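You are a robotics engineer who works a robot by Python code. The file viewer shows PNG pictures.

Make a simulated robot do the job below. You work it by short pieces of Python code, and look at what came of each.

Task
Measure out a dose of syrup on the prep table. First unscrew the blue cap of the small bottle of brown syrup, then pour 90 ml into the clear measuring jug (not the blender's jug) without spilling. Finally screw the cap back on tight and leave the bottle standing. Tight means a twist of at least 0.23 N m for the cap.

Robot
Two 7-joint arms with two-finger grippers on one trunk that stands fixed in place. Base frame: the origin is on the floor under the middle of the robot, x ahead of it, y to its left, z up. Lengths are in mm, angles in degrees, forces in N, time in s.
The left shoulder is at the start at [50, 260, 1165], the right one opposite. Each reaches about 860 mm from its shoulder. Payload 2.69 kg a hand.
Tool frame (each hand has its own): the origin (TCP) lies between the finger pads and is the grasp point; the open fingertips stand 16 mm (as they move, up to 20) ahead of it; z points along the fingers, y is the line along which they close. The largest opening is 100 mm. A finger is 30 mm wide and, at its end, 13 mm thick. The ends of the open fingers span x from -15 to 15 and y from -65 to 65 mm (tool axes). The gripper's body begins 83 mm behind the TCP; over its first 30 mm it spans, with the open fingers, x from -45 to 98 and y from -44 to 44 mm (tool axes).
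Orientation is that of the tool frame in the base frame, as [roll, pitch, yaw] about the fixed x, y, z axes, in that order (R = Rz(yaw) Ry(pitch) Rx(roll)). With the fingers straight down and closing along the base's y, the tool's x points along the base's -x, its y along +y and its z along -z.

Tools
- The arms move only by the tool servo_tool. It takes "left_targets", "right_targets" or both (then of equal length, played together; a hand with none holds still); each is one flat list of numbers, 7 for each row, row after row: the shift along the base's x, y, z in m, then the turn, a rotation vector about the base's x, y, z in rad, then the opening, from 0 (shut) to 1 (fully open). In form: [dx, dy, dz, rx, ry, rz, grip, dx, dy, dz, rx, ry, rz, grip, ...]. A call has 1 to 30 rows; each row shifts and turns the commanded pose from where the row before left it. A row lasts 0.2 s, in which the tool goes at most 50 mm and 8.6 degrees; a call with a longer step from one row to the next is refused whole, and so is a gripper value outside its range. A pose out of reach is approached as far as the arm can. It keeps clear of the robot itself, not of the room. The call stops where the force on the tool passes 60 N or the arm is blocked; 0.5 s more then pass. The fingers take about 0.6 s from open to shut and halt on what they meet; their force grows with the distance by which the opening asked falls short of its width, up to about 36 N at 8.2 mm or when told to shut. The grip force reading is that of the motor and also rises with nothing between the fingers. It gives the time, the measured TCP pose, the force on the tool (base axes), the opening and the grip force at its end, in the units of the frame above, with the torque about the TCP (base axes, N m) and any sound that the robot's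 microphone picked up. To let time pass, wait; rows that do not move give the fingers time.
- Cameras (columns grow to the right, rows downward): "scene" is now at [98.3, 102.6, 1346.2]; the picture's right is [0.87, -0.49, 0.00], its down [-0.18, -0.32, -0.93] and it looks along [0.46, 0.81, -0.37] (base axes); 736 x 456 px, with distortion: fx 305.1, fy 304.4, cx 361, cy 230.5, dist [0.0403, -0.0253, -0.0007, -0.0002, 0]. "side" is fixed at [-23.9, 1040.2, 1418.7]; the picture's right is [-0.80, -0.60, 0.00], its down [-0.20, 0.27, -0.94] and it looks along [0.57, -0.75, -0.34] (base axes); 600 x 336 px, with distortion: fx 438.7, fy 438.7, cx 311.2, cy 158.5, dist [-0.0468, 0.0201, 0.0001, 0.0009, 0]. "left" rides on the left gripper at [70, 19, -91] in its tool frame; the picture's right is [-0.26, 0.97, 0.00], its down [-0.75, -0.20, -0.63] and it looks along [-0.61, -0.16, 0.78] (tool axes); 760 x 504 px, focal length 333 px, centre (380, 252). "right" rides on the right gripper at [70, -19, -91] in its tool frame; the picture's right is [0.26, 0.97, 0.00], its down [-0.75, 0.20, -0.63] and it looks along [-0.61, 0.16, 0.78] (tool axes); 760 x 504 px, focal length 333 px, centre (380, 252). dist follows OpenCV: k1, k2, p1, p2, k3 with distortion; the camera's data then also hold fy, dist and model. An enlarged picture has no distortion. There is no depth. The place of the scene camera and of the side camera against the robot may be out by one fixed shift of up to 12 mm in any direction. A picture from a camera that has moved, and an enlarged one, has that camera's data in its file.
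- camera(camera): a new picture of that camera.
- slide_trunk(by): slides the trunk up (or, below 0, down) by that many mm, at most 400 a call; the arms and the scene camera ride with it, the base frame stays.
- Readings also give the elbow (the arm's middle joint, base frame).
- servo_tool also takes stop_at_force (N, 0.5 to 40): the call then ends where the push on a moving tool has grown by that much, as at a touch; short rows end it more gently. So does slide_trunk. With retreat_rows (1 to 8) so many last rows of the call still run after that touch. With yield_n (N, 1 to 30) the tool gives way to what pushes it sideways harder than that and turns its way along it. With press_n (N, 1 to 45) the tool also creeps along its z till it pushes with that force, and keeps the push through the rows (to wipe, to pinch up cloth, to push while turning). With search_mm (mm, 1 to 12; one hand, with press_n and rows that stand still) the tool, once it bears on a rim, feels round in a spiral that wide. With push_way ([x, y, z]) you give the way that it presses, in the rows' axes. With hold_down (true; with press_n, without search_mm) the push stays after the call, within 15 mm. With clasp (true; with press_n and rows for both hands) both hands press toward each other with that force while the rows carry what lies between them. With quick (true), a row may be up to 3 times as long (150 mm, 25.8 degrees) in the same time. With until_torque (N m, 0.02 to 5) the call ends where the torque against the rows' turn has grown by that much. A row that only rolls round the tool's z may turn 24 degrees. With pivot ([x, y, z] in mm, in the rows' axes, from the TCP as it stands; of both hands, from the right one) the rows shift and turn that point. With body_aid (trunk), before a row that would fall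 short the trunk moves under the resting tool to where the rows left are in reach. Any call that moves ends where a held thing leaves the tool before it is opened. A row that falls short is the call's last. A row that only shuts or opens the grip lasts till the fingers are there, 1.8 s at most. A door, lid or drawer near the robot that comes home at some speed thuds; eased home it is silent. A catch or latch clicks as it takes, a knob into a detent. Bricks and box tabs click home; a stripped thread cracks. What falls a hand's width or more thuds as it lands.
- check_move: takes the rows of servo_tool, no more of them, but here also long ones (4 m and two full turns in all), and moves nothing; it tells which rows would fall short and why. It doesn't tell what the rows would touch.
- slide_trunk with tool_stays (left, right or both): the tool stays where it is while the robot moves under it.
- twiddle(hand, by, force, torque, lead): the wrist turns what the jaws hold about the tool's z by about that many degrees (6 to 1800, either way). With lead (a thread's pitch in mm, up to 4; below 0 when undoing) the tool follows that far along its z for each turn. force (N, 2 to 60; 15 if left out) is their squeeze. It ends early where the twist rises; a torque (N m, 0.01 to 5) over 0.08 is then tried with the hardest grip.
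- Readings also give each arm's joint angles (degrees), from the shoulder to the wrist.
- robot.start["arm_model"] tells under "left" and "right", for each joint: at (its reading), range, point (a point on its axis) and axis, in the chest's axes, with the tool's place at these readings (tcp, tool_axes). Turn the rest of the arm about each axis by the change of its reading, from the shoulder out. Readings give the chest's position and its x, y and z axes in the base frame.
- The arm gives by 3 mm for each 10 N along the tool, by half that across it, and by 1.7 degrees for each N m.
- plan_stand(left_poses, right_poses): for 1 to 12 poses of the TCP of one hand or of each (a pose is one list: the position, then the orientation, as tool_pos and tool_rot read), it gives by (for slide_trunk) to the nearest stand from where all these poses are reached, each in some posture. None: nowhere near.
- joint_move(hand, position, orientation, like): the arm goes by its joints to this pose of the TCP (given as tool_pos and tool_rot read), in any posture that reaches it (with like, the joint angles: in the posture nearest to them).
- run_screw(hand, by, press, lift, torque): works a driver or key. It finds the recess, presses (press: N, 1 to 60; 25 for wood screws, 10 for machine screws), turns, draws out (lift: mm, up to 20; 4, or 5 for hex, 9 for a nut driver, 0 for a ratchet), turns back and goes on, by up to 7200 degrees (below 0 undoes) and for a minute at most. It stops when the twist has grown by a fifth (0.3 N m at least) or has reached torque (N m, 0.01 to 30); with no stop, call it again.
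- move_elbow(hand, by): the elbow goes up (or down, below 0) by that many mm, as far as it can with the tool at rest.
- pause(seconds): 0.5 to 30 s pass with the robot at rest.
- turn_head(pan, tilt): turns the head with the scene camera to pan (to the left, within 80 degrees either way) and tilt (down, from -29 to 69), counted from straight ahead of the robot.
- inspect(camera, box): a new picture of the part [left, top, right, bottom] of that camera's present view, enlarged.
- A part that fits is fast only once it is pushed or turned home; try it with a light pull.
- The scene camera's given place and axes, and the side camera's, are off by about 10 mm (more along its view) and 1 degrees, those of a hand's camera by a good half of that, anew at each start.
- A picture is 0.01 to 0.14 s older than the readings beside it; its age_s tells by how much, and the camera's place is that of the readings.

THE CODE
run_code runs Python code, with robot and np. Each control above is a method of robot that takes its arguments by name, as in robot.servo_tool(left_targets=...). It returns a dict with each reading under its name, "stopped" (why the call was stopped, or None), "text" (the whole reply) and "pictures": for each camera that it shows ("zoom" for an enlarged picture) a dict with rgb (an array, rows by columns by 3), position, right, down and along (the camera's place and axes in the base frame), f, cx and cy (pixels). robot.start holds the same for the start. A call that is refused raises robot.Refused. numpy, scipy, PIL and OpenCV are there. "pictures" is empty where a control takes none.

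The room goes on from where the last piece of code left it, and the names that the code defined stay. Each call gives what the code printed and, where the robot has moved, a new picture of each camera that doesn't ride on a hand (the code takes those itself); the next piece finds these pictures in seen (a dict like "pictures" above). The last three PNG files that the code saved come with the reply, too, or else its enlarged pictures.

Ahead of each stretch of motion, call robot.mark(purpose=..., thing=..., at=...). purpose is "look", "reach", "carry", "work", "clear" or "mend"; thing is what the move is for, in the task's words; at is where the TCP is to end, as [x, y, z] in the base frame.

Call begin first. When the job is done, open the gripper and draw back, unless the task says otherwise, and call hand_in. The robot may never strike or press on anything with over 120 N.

Request:
begin()

```text
The code runs in /workdir/runs/start0.
time_s: 0.0
left_tool_pos: [406.0, 478.0, 1316.1]
left_tool_rot: [180.0, 0.0, 180.0]
left_force: [0.5, -1.2, 0.3]
left_torque: [0.01, 0.0, 0.02]
left_finger_gap: 100.2
left_grip_force: 0.0
left_joint angles: [-10.6, 134.4, 27.0, 72.2, 130.6, -110.9, 5.2]
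left_elbow: [113.9, 489.8, 1395.8]
right_tool_pos: [371.6, 56.1, 1255.6]
right_tool_rot: [179.9, 0.0, -180.0]
right_force: [-0.8, -0.2, 0.1]
right_torque: [0.01, 0.03, -0.02]
right_finger_gap: 99.9
right_grip_force: 0.0
right_joint angles: [121.7, -0.3, -75.3, 75.2, -61.2, 109.9, -95.2]
right_elbow: [328.2, -239.1, 1341.7]
trunk travel left (down, up): [-223.0, 99.0]
chest position: [0.6, 0.1, 1165.3]
chest axes: [[1.0, -0.0002, 0.0], [0.0002, 1.0, 0.0], [0.0, 0.0, 1.0]]
head pan, tilt: [60.4, 21.7]
at 0 s; pictures: scene, side
```

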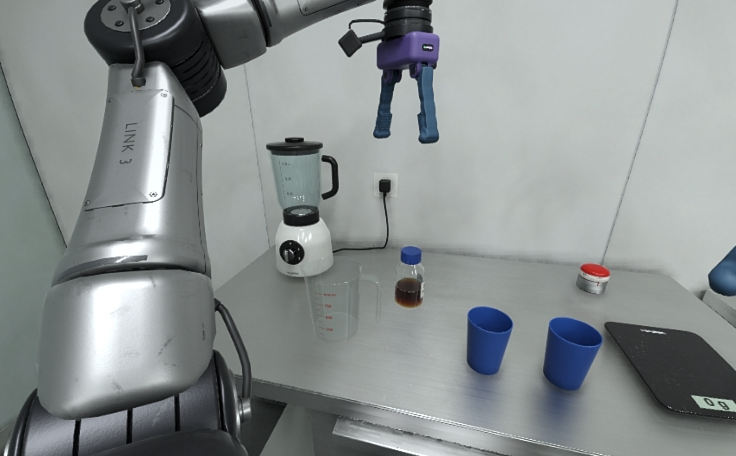

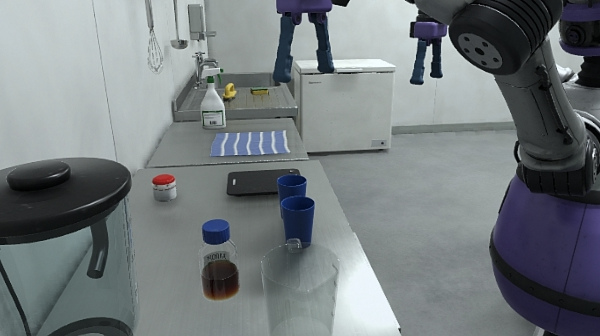

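```python
import json
print(robot.start.keys())
print(robot.start['text'])
print(robot.start['arm_model'])
for k,v in robot.start['pictures'].items():
    print(k,{a:b for a,b in v.items() if a!='rgb'})
from PIL import Image
def save(p,n): Image.fromarray(np.asarray(p['rgb']).astype(np.uint8)).save(n)
z1=robot.inspect(camera='scene',box=[290,230,450,350]); save(z1['pictures']['zoom'],'a.png')
z2=robot.inspect(camera='side',box=[180,200,360,336]); save(z2['pictures']['zoom'],'b.png')
l=robot.camera(camera='left'); save(l['pictures']['left'],'c.png')
print(z1['text']); print(z2['text']); print(l['text'])
```

```text
dict_keys(['stopped', 'text', 'time_s', 'left_tool_pos', 'left_tool_rot', 'left_force', 'left_torque', 'left_finger_gap', 'left_grip_force', 'left_joint angles', 'left_elbow', 'right_tool_pos', 'right_tool_rot', 'right_force', 'right_torque', 'right_finger_gap', 'right_grip_force', 'right_joint angles', 'right_elbow', 'trunk travel left (down, up)', 'chest position', 'chest axes', 'head pan, tilt', 'pictures', 'arm_model'])
time_s: 0.0
left_tool_pos: [406.0, 478.0, 1316.1]
left_tool_rot: [180.0, 0.0, 180.0]
left_force: [0.5, -1.2, 0.3]
left_torque: [0.01, 0.0, 0.02]
left_finger_gap: 100.2
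left_grip_force: 0.0
left_joint angles: [-10.6, 134.4, 27.0, 72.2, 130.6, -110.9, 5.2]
left_elbow: [113.9, 489.8, 1395.8]
right_tool_pos: [371.6, 56.1, 1255.6]
right_tool_rot: [179.9, 0.0, -180.0]
right_force: [-0.8, -0.2, 0.1]
right_torque: [0.01, 0.03, -0.02]
right_finger_gap: 99.9
right_grip_force: 0.0
right_joint angles: [121.7, -0.3, -75.3, 75.2, -61.2, 109.9, -95.2]
right_elbow: [328.2, -239.1, 1341.7]
trunk travel left (down, up): [-223.0, 99.0]
chest position: [0.6, 0.1, 1165.3]
chest axes: [[1.0, -0.0002, 0.0], [0.0002, 1.0, 0.0], [0.0, 0.0, 1.0]]
head pan, tilt: [60.4, 21.7]
{'left': {'at': [-10.65, 134.4, 27.02, 72.15, 130.57, -110.94, 5.15], 'range': [[-66.0, 170.0], [-23.0, 147.0], [-147.0, 147.0], [2.0, 144.0], [-164.0, 164.0], [-115.0, 115.0], [-172.0, 172.0]], 'point': [[50.0, 191.4, 0.0], [50.0, 260.0, 0.0], [62.8, 330.7, 68.1], [111.4, 489.4, 230.0], [203.3, 496.4, 278.8], [405.7, 478.2, 356.6], [405.7, 478.2, 301.6]], 'axis': [[0.0, -1.0, 0.0], [0.9828, 0.0, -0.1847], [-0.1293, -0.7144, -0.6877], [0.329, 0.6233, -0.7094], [-0.9301, 0.0837, -0.3577], [-0.0897, -0.996, 0.0002], [-0.0003, 0.0002, 1.0]], 'slides': [False, False, False, False, False, False, False], 'tcp': [405.8, 478.1, 151.6], 'tool_axes': [[-1.0, -0.0001, -0.0003], [-0.0001, 1.0, -0.0002], [0.0003, -0.0002, -1.0]]}, 'right': {'at': [121.69, -0.29, -75.32, 75.15, -61.18, 109.89, -95.18], 'range': [[-66.0, 170.0], [-23.0, 147.0], [-147.0, 147.0], [2.0, 144.0], [-164.0, 164.0], [-115.0, 115.0], [-172.0, 172.0]], 'point': [[50.0, -191.4, 0.0], [50.0, -260.0, 0.0], [134.2, -259.5, 52.0], [328.0, -239.0, 177.6], [353.9, -147.9, 221.6], [372.5, 55.8, 295.7], [372.5, 55.8, 240.7]], 'axis': [[0.0, -1.0, 0.0], [0.5253, 0.0, -0.8509], [0.8509, 0.0051, 0.5253], [-0.5071, -0.2535, 0.8238], [0.0853, 0.9363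, 0.3406], [-0.9959, 0.0907, 0.0], [0.0, 0.0004, -1.0]], 'slides': [False, False, False, False, False, False, False], 'tcp': [372.5, 55.9, 90.7], 'tool_axes': [[-1.0, 0.0004, 0.0], [0.0004, 1.0, 0.0004], [0.0, 0.0004, -1.0]]}}
scene {'position': array([  98.3,  102.6, 1346.2]), 'right': array([ 0.8695, -0.494 ,  0.    ]), 'down': array([-0.1828, -0.3218, -0.929 ]), 'along': array([ 0.4589,  0.8077, -0.3702]), 'f': 305.1, 'cx': 361.0, 'cy': 230.5, 'fy': 304.4, 'dist': array([ 0.0403, -0.0253, -0.0007, -0.0002,  0.    ]), 'model': 'radial', 'age_s': 0.027}
right {'position': array([ 303.3,   36.7, 1346.5]), 'right': array([-2.574e-01,  9.663e-01,  2.000e-04]), 'down': array([0.7503, 0.1996, 0.6303]), 'along': array([ 0.609 ,  0.1624, -0.7764]), 'f': 333.3, 'cx': 380.0, 'cy': 252.0, 'age_s': 0.033}
left {'position': array([ 335.7,  496.7, 1408.6]), 'right': array([0.2591, 0.9658, 0.0011]), 'down': array([ 0.7502, -0.2019,  0.6296]), 'along': array([ 0.6082, -0.1623, -0.777 ]), 'f': 333.3, 'cx': 380.0, 'cy': 252.0, 'age_s': 0.014}
side {'position': array([ -23.9, 1040.2, 1418.7]), 'right': array([-0.7985, -0.602 ,  0.    ]), 'down': array([-0.2044,  0.2711, -0.9406]), 'along': array([ 0.5662, -0.7511, -0.3395]), 'f': 438.7, 'cx': 311.2, 'cy': 158.5, 'fy': 438.7, 'dist': array([-0.0468,  0.0201,  0.0001,  0.0009,  0.    ]), 'model': 'radial', 'age_s': 0.043}
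3.80 times; it has an f, cx and cy of its own
2.41 times; it has an f, cx and cy of its own
taken
at 0 s; pictures: a.png, b.png, c.png
```

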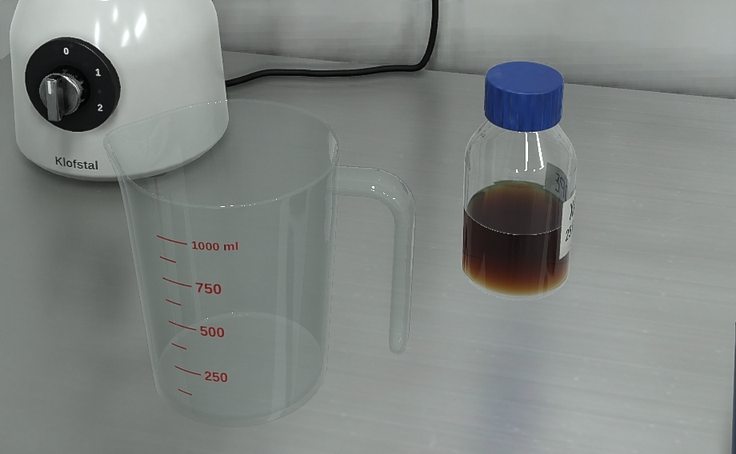

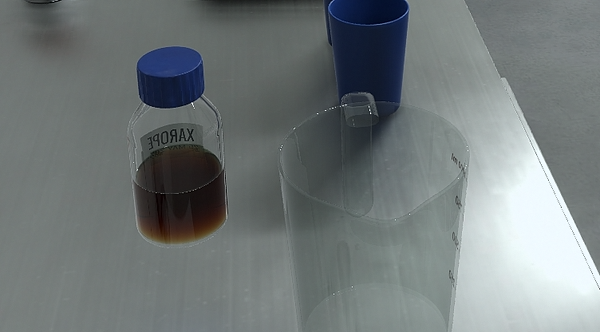

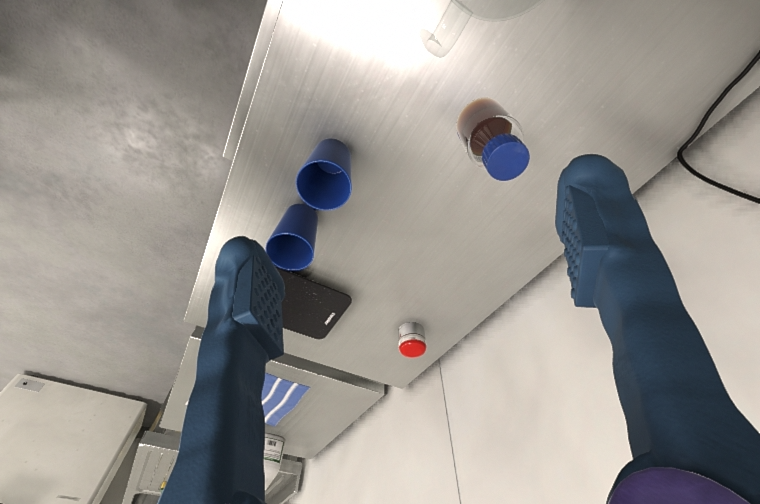

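```python
r=robot.camera(camera='right'); save(r['pictures']['right'],'a.png')
z3=robot.inspect(camera='scene',box=[380,240,440,315]); save(z3['pictures']['zoom'],'b.png')
z4=robot.inspect(camera='side',box=[185,212,255,308]); save(z4['pictures']['zoom'],'c.png')
for z in (z1,z2,z3,z4):
    print({a:b for a,b in z['pictures']['zoom'].items() if a!='rgb'}, z['pictures']['zoom']['rgb'].shape)
```

```text
{'position': array([  98.3,  102.6, 1346.2]), 'right': array([ 0.8695, -0.494 ,  0.    ]), 'down': array([-0.1828, -0.3218, -0.929 ]), 'along': array([ 0.4589,  0.8077, -0.3702]), 'f': 1157.9, 'cx': 334.0, 'cy': 1.8, 'age_s': 0.027} (454, 736, 3)
{'position': array([ -23.9, 1040.2, 1418.7]), 'right': array([-0.7985, -0.602 ,  0.    ]), 'down': array([-0.2044,  0.2711, -0.9406]), 'along': array([ 0.5662, -0.7511, -0.3395]), 'f': 1055.5, 'cx': 400.6, 'cy': -100.2, 'age_s': 0.043} (332, 600, 3)
{'position': array([  98.3,  102.6, 1346.2]), 'right': array([ 0.8695, -0.494 ,  0.    ]), 'down': array([-0.1828, -0.3218, -0.929 ]), 'along': array([ 0.4589,  0.8077, -0.3702]), 'f': 1849.0, 'cx': 71.5, 'cy': -57.9, 'age_s': 0.027} (454, 736, 3)
{'position': array([ -23.9, 1040.2, 1418.7]), 'right': array([-0.7985, -0.602 ,  0.    ]), 'down': array([-0.2044,  0.2711, -0.9406]), 'along': array([ 0.5662, -0.7511, -0.3395]), 'f': 1497.0, 'cx': 613.5, 'cy': -182.9, 'age_s': 0.043} (332, 600, 3)
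at 0 s; pictures: a.png, b.png, c.png
```

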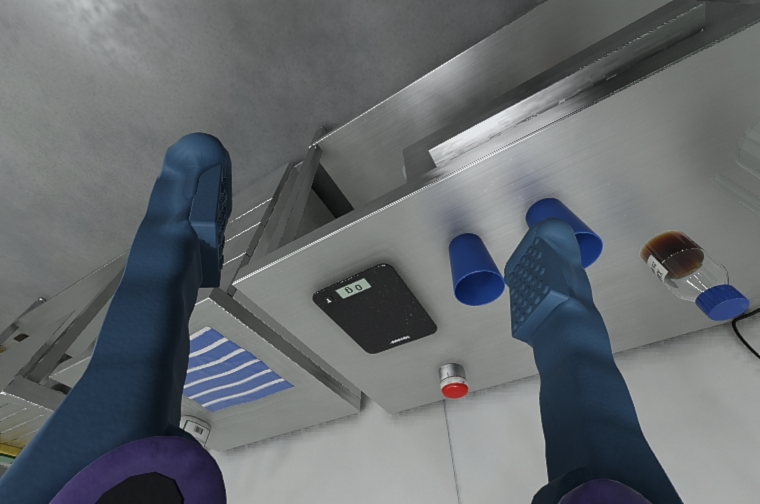

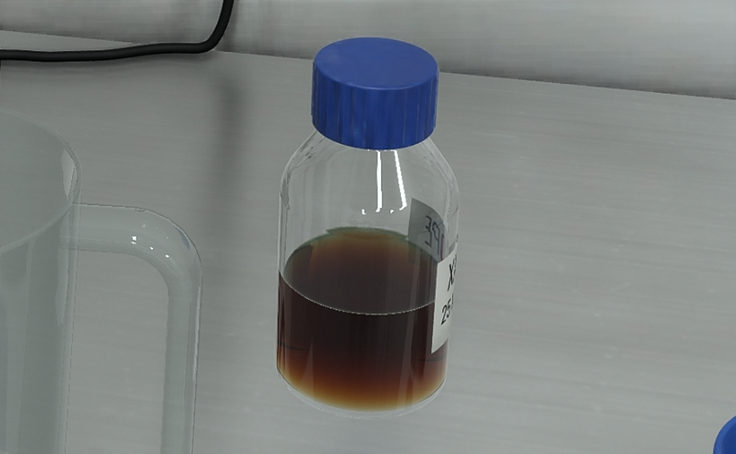

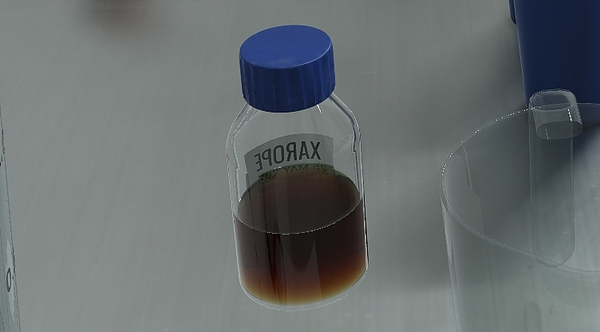

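```python
z5=robot.inspect(camera='left',box=[440,85,550,195]); save(z5['pictures']['zoom'],'a.png')
z6=robot.inspect(camera='right',box=[630,220,760,330]); save(z6['pictures']['zoom'],'b.png')
for z in (z5,z6):
    print({a:b for a,b in z['pictures']['zoom'].items() if a!='rgb'}, z['pictures']['zoom']['rgb'].shape)
```

```text
{'position': array([ 335.7,  496.7, 1408.6]), 'right': array([0.2591, 0.9658, 0.0011]), 'down': array([ 0.7502, -0.2019,  0.6296]), 'along': array([ 0.6082, -0.1623, -0.777 ]), 'f': 1527.3, 'cx': -146.9, 'cy': 765.2, 'age_s': 0.014} (504, 760, 3)
{'position': array([ 303.3,   36.7, 1346.5]), 'right': array([-2.574e-01,  9.663e-01,  2.000e-04]), 'down': array([0.7503, 0.1996, 0.6303]), 'along': array([ 0.609 ,  0.1624, -0.7764]), 'f': 1527.3, 'cx': -981.1, 'cy': 146.6, 'age_s': 0.033} (504, 760, 3)
at 0 s; pictures: a.png, b.png
```

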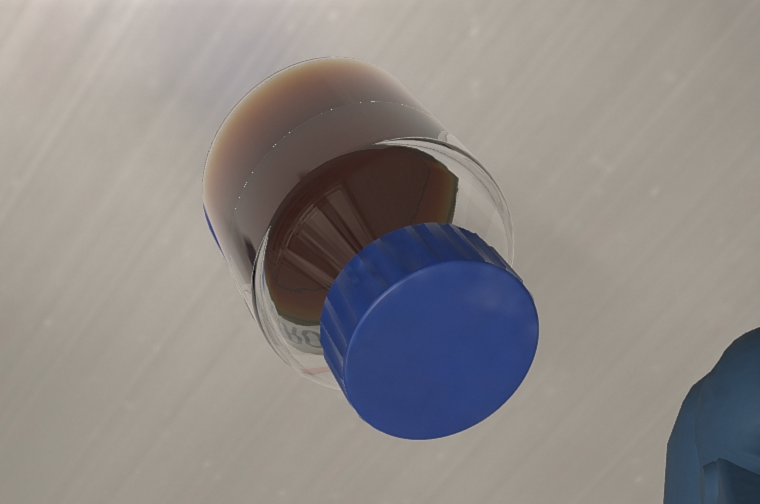

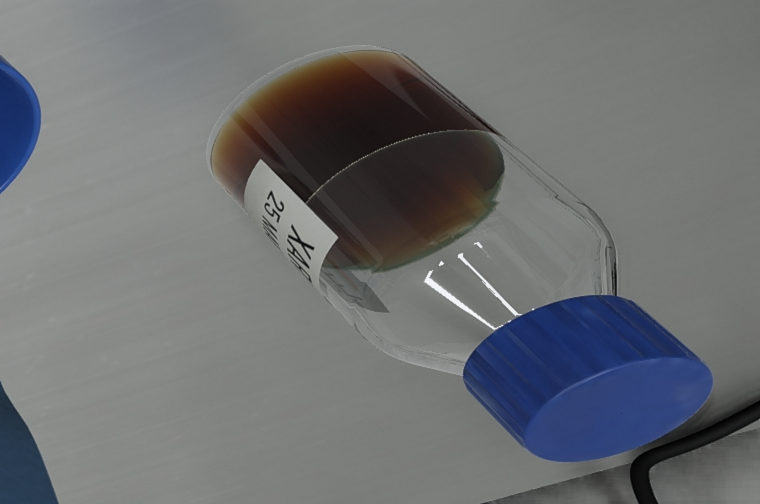

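```python
import cv2
from scipy.spatial.transform import Rotation as Rot
from scipy.optimize import least_squares
def ray(p,u,v):
    if 'dist' in p and p.get('dist') is not None:
        K=np.array([[p['f'],0,p['cx']],[0,p.get('fy',p['f']),p['cy']],[0,0,1]])
        x,y=cv2.undistortPoints(np.array([[[u,v]]],float),K,np.array(p['dist'],float))[0,0]
    else: x,y=(u-p['cx'])/p['f'],(v-p['cy'])/p['f']
    d=x*np.array(p['right'])+y*np.array(p['down'])+np.array(p['along'])
    return np.array(p['position'],float),d/np.linalg.norm(d)
def proj(p,X):
    X=np.atleast_2d(X)-np.array(p['position'])
    x=X@p['right']/(X@p['along']); y=X@p['down']/(X@p['along'])
    if 'dist' in p and p.get('dist') is not None:
        k1,k2,p1,p2,k3=p['dist']; r2=x*x+y*y; s=1+k1*r2+k2*r2*r2+k3*r2**3
        x,y=x*s+2*p1*x*y+p2*(r2+2*x*x), y*s+p1*(r2+2*y*y)+2*p2*x*y
    return np.stack([p['f']*x+p['cx'],p.get('fy',p['f'])*y+p['cy']],-1)
def tri(obs):
    A=np.zeros((3,3));b=np.zeros(3);R=[ray(*o) for o in obs]
    for o,d in R:
        M=np.eye(3)-np.outer(d,d);A+=M;b+=M@o
    X=np.linalg.solve(A,b)
    return X,[np.round((X-o)-d*((X-o)@d),1) for o,d in R]
def onz(p,u,v,z):
    o,d=ray(p,u,v); return o+d*(z-o[2])/d[2]
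Z=lambda z:z['pictures']['zoom']
obs=[(Z(z3),376,63),(Z(z4),286,46.5),(Z(z5),441,350),(Z(z6),619,410)]
print(tri(obs)); print(tri(obs[2:])); print(tri(obs[:2]))
S=robot.start['pictures']
obs=[(S['scene'],595,270),(S['side'],163.5,178.5),(S['left'],412,347.5),(S['right'],455,390)]
print('red',tri(obs), tri(obs[2:]))
obs=[(S['scene'],490,319),(S['side'],297,203),(S['left'],324,185)]
print('cup1',tri(obs))
obs=[(S['scene'],575,331),(S['side'],292,180.5),(S['left'],291,251),(S['right'],479,287)]
print('cup2',tri(obs))
```

```text
(array([ 521.34831208,  597.3803231 , 1043.3124177 ]), [array([ 5.9, -3.8,  1.8]), array([-0.7,  1.8, -3.2]), array([-6.7, -0.2, -3.6]), array([1.6, 2.2, 5.1])])
(array([ 526.7612303 ,  600.01967607, 1037.68489575]), [array([-4.9,  0.5, -2.4]), array([ 4.9, -0.5,  2.4])])
(array([ 515.70048105,  598.86599575, 1046.20810226]), [array([2.2, 0.1, 3.2]), array([-2.2, -0.1, -3.2])])
red (array([965.8512287 , 401.84988208, 958.35018809]), [array([  3.6, -11.3,  -1. ]), array([-0.2,  1.5, -2.5]), array([-3.3,  0.3, -4.7]), array([-0.2,  9.5,  8.2])]) (array([983.81668446, 399.54874467, 945.94521221]), [array([-3.1,  0.7, -4.6]), array([ 3.1, -0.7,  4.6])])
cup1 (array([ 516.23545418,  373.23277524, 1006.05665057]), [array([ 3.7, -2.1,  2.8]), array([-0.9, -0.2, -0.8]), array([-2.9,  2.4, -2.1])])
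cup2 (array([ 610.18715598,  278.21779324, 1000.96827499]), [array([ 1.6, -8.5, -2.1]), array([-0.2,  1.3, -2.7]), array([-4.4, -0.5, -2.8]), array([2.9, 7.6, 7.6])])
at 0 s; pictures: none, as the robot has not moved
```

```python
from PIL import ImageDraw
def topview(p,z,x0=100,x1=1100,y0=-100,y1=1100,s=0.8):
    xs=np.arange(x1,x0,-1/s); ys=np.arange(y1,y0,-1/s)
    X,Y=np.meshgrid(xs,ys,indexing='ij')
    P=np.stack([X.ravel(),Y.ravel(),np.full(X.size,z)],-1)
    uv=proj(p,P).reshape(*X.shape,2).astype(np.float32)
    dep=((P-p['position'])@p['along']).reshape(X.shape)
    rr=np.linalg.norm(P-p['position'],axis=1).reshape(X.shape)
    uv[dep/rr<0.5]=-10
    im=cv2.remap(np.asarray(p['rgb']).astype(np.uint8),uv[...,0],uv[...,1],cv2.INTER_LINEAR)
    im=Image.fromarray(im);d=ImageDraw.Draw(im)
    for x in range(x0,x1,100): d.line([(0,(x1-x)*s),(im.size[0],(x1-x)*s)],fill=(255,255,0)); d.text((2,(x1-x)*s-10),str(x),fill=(255,0,0))
    for y in range(y0,y1,100): d.line([((y1-y)*s,0),((y1-y)*s,im.size[1])],fill=(255,255,0)); d.text(((y1-y)*s+2,2),str(y),fill=(255,0,0))
    return im
topview(S['scene'],900).save('a.png'); topview(S['left'],900).save('b.png'); topview(S['side'],900).save('c.png')
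```

```text
at 0 s; pictures: a.png, b.png, c.png
```

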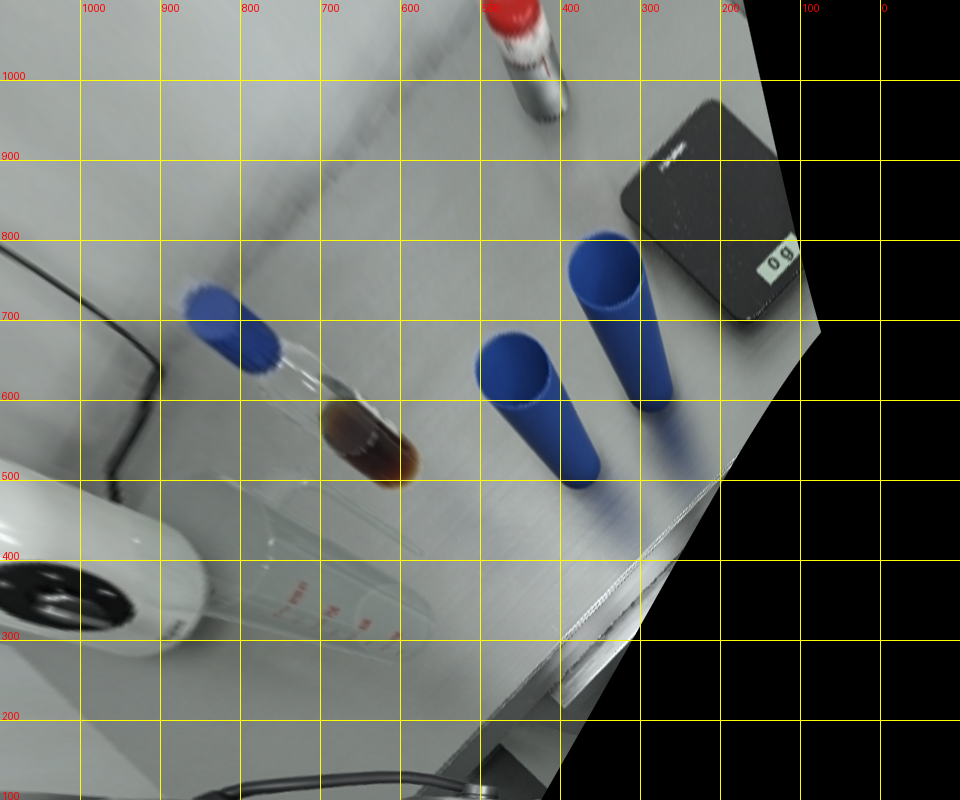

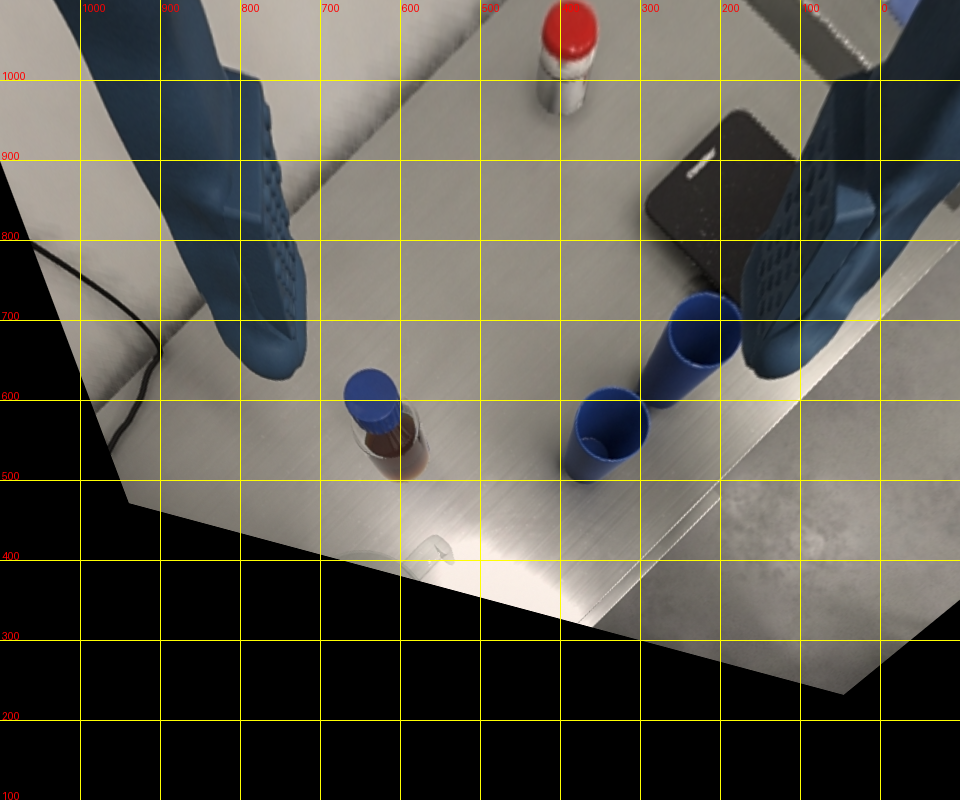

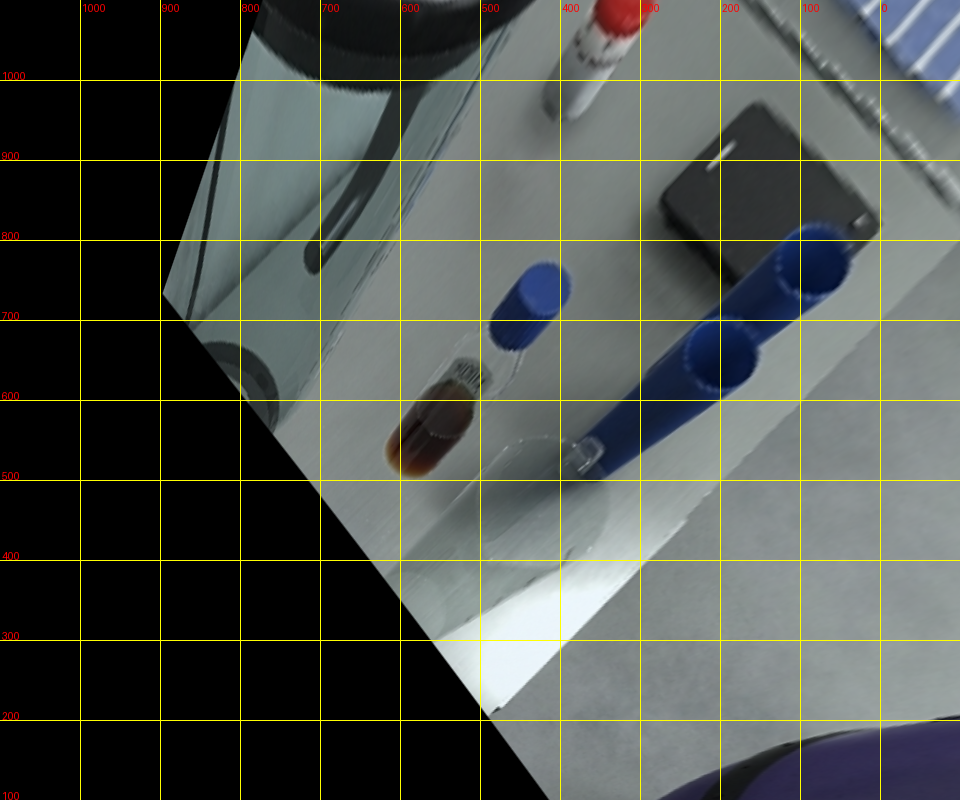

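```python
def enh(p,n,s=1.5,lo=None,hi=None,grid=50):
    a=np.asarray(p['rgb']).astype(float)
    lo=np.percentile(a,1) if lo is None else lo; hi=np.percentile(a,99) if hi is None else hi
    a=np.clip((a-lo)/(hi-lo),0,1)*255
    im=Image.fromarray(a.astype(np.uint8)).resize((int(a.shape[1]*s),int(a.shape[0]*s)),Image.BICUBIC)
    im.save(n); return im
j1=robot.inspect(camera='scene',box=[300,252,385,346]); enh(Z(j1),'a.png',2,60,180)
j2=robot.inspect(camera='side',box=[252,232,348,336]); enh(Z(j2),'b.png',2,50,180)
j3=robot.inspect(camera='left',box=[400,0,560,100]); enh(Z(j3),'c.png',2,100,255)
```

```text
at 0 s; pictures: a.png, b.png, c.png
```

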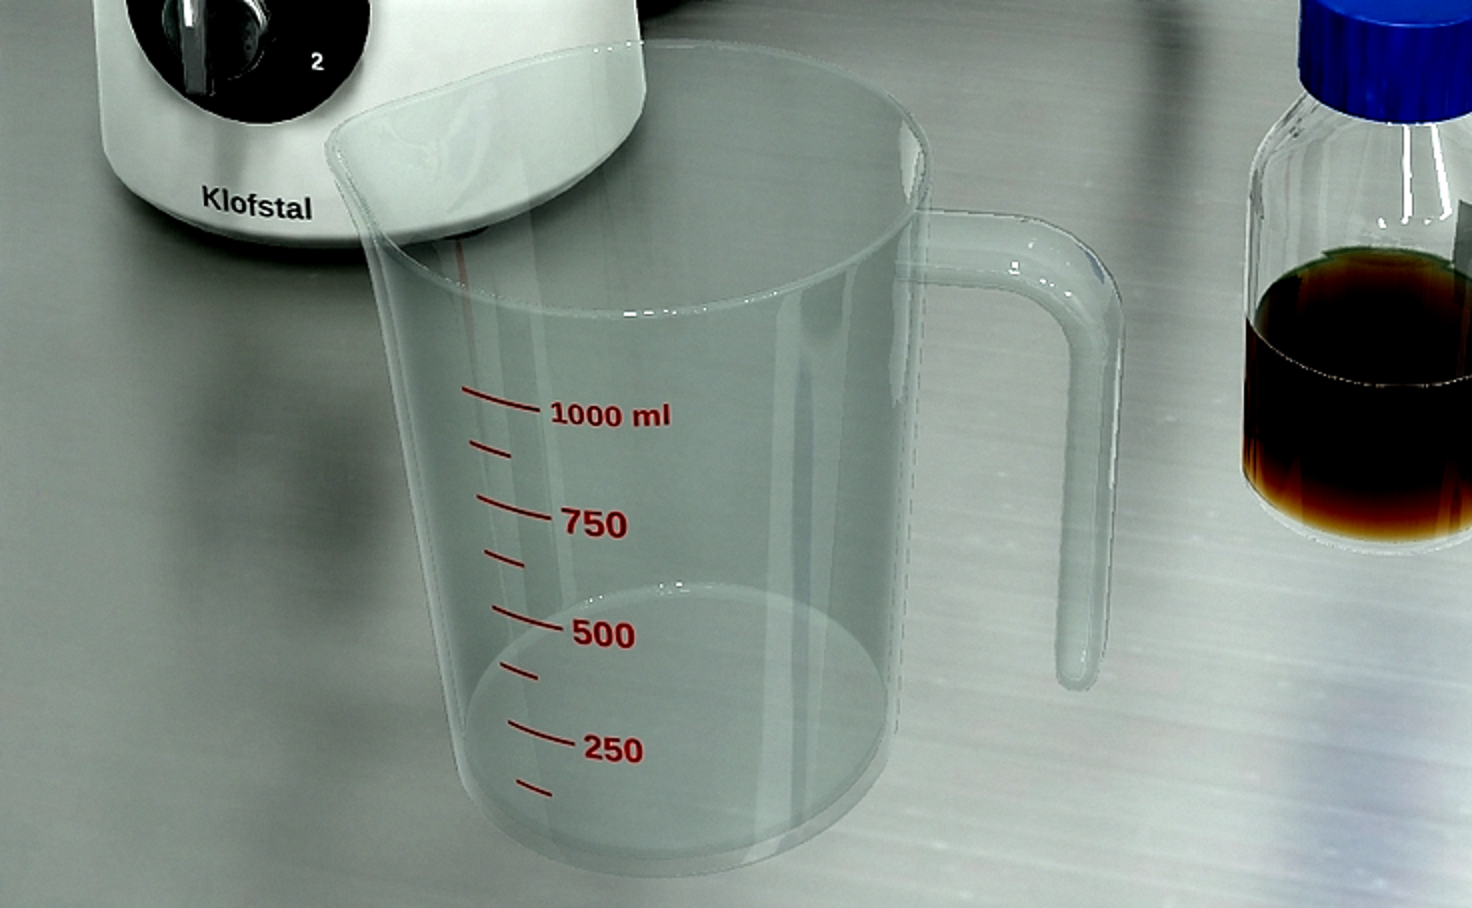

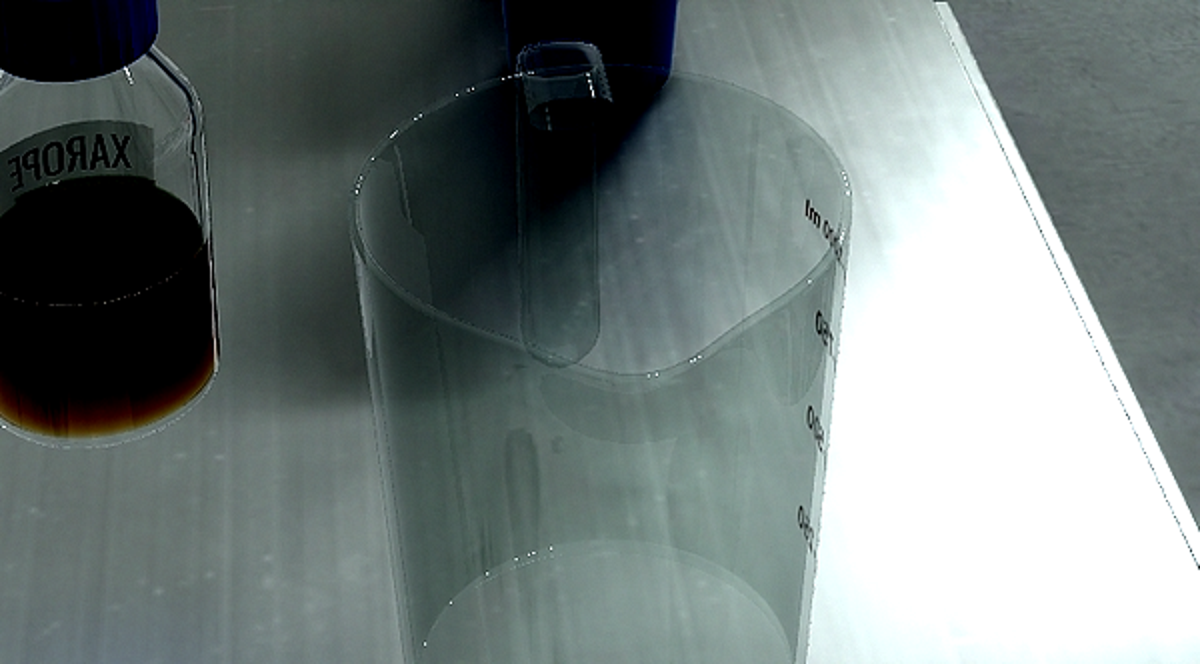

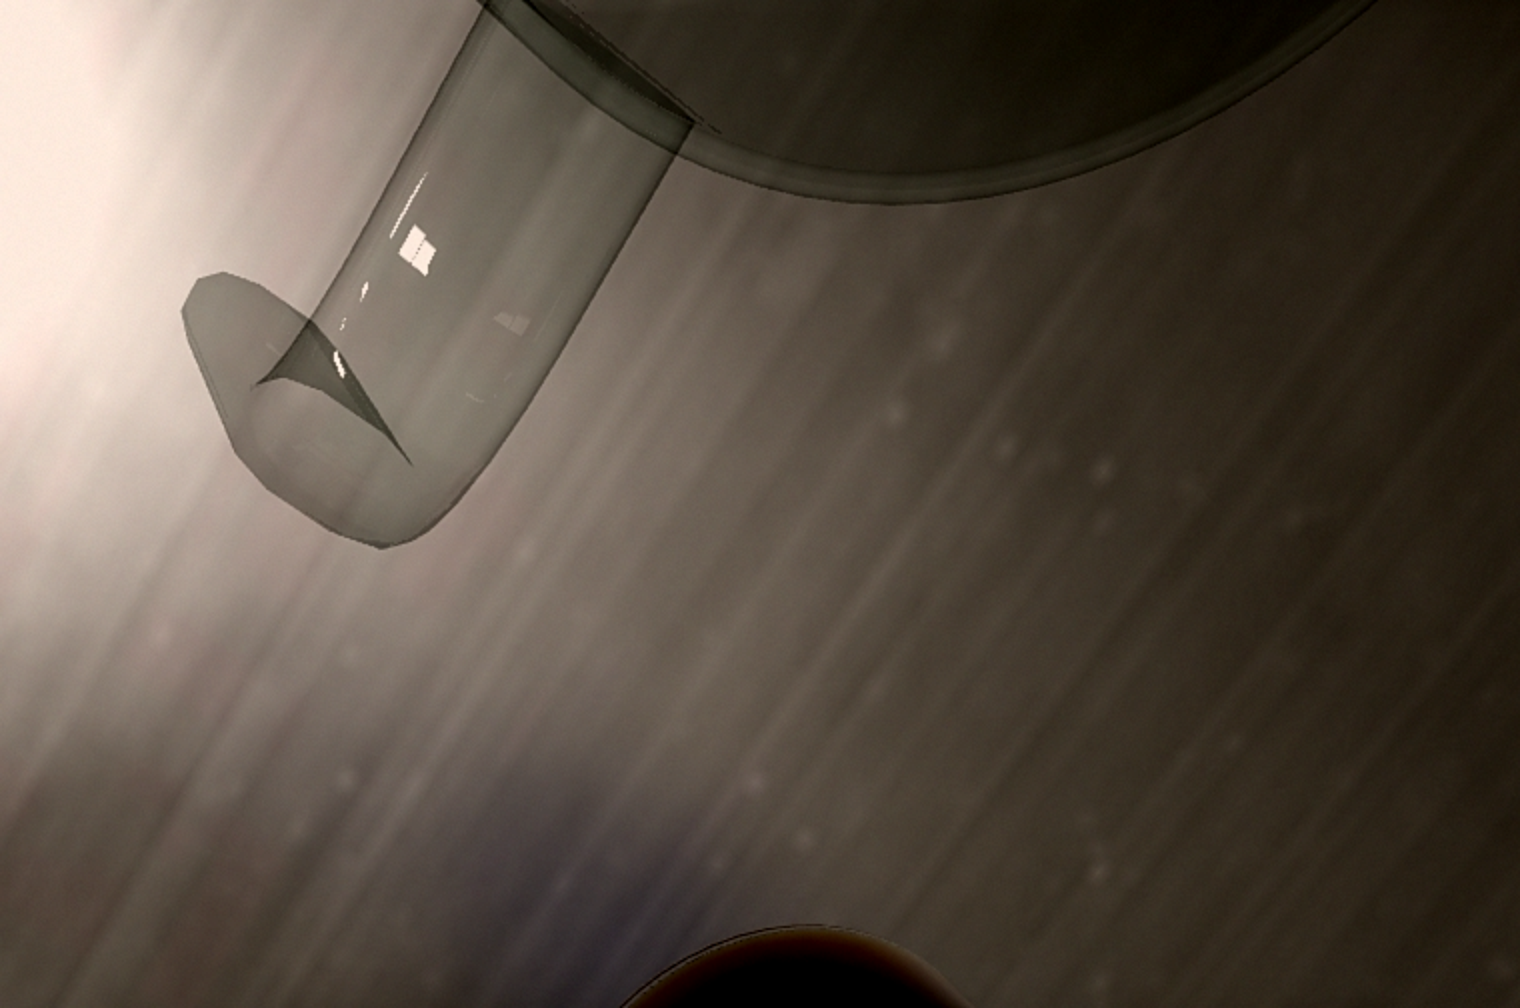

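```python
g1=robot.inspect(camera='scene',box=[360,90,456,150]); g2=robot.inspect(camera='side',box=[260,35,350,90]); g3=robot.inspect(camera='side',box=[395,50,465,92])
def toolR(rot): return Rot.from_euler('xyz',rot,degrees=True).as_matrix()
def overlay(p,pts,n,s=2,lo=0,hi=255,r=2,lines=None):
    im=enh(p,n,s,lo,hi); d=ImageDraw.Draw(im)
    if pts is not None and len(pts):
        for u,v in proj(p,np.array(pts,float)): 
            u=(u)*s;v=(v)*s; d.ellipse([u-r,v-r,u+r,v+r],fill=(255,0,0))
    for L in lines or []:
        uv=proj(p,np.array(L,float))*s; d.line([tuple(x) for x in uv],fill=(0,255,0))
    im.save(n); return im
st=robot.start
def tips(h,s=st):
    P=np.array(s[h+'_tool_pos']);R=toolR(s[h+'_tool_rot']);g=s[h+'_finger_gap']/2
    return [P+R@np.array([x,sg*y,z]) for sg in(-1,1) for x,y,z in [(0,g,0),(0,g+6.5,16),(15,g,0),(-15,g,0)]]
overlay(Z(g1),tips('left'),'a.png',1.5); overlay(Z(g2),tips('left'),'b.png',1.5); overlay(Z(g3),tips('right'),'c.png',1.5)
```

```text
at 0 s; pictures: a.png, b.png, c.png
```

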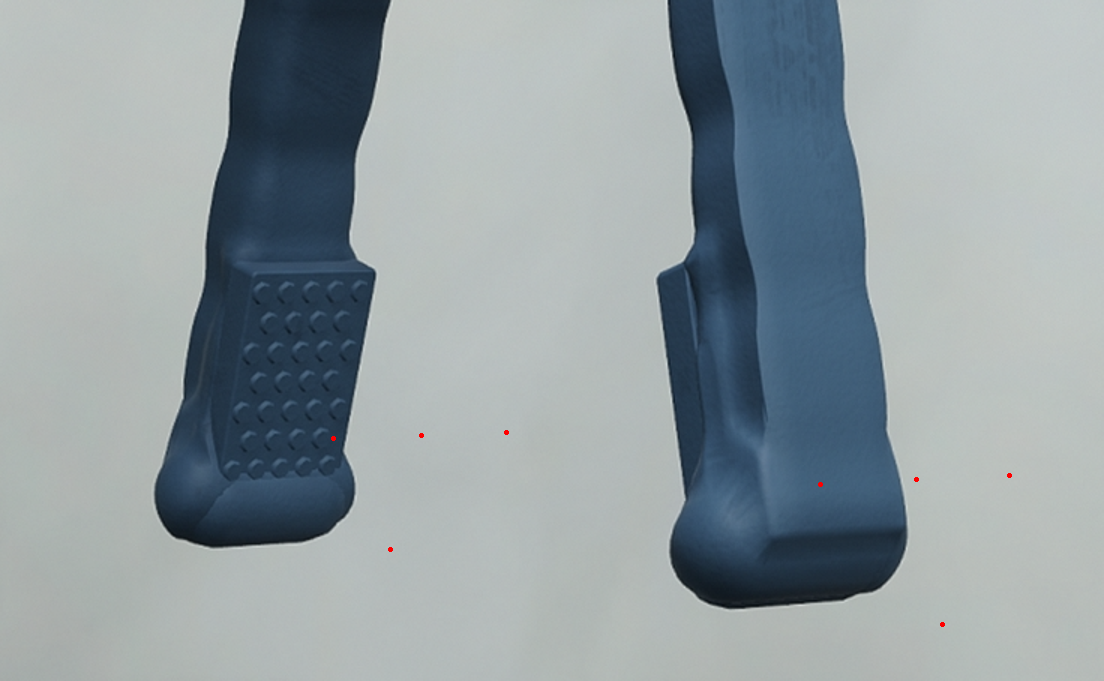

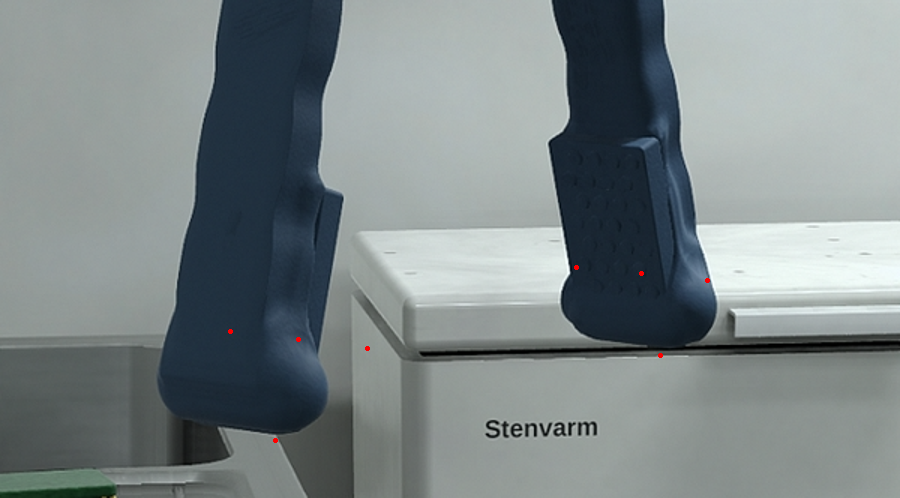

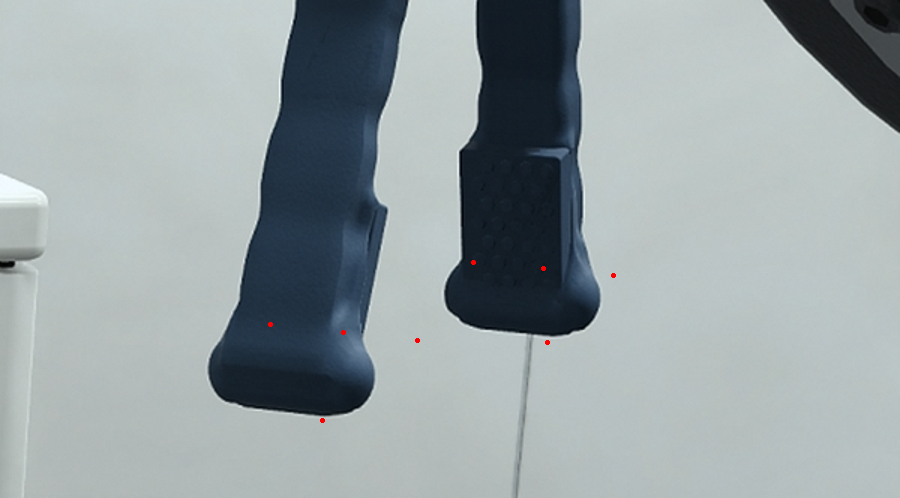

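```python
h1=robot.inspect(camera='left',box=[190,230,330,370]); h2=robot.inspect(camera='left',box=[520,145,690,315])
h3=robot.inspect(camera='right',box=[110,125,280,295]); h4=robot.inspect(camera='right',box=[470,212,610,352])
def side_by(ps,n,lo=0,hi=160):
    a=np.concatenate([np.asarray(p['rgb']).astype(float) for p in ps],1)
    Image.fromarray((np.clip((a-lo)/(hi-lo),0,1)*255).astype(np.uint8)).save(n)
side_by([Z(h1),Z(h2)],'a.png'); side_by([Z(h3),Z(h4)],'b.png')
s1=robot.inspect(camera='scene',box=[570,255,736,420]); s2=robot.inspect(camera='side',box=[145,160,325,250]); s3=robot.inspect(camera='left',box=[260,200,440,365]); s4=robot.inspect(camera='right',box=[300,228,520,405])
im=Image.new('RGB',(1520,1008))
for p,o in zip((s1,s2,s3,s4),[(0,0),(760,0),(0,504),(760,504)]): im.paste(Image.fromarray(np.asarray(Z(p)['rgb']).astype(np.uint8)),o)
im.save('c.png')
```

```text
at 0 s; pictures: a.png, b.png, c.png
```

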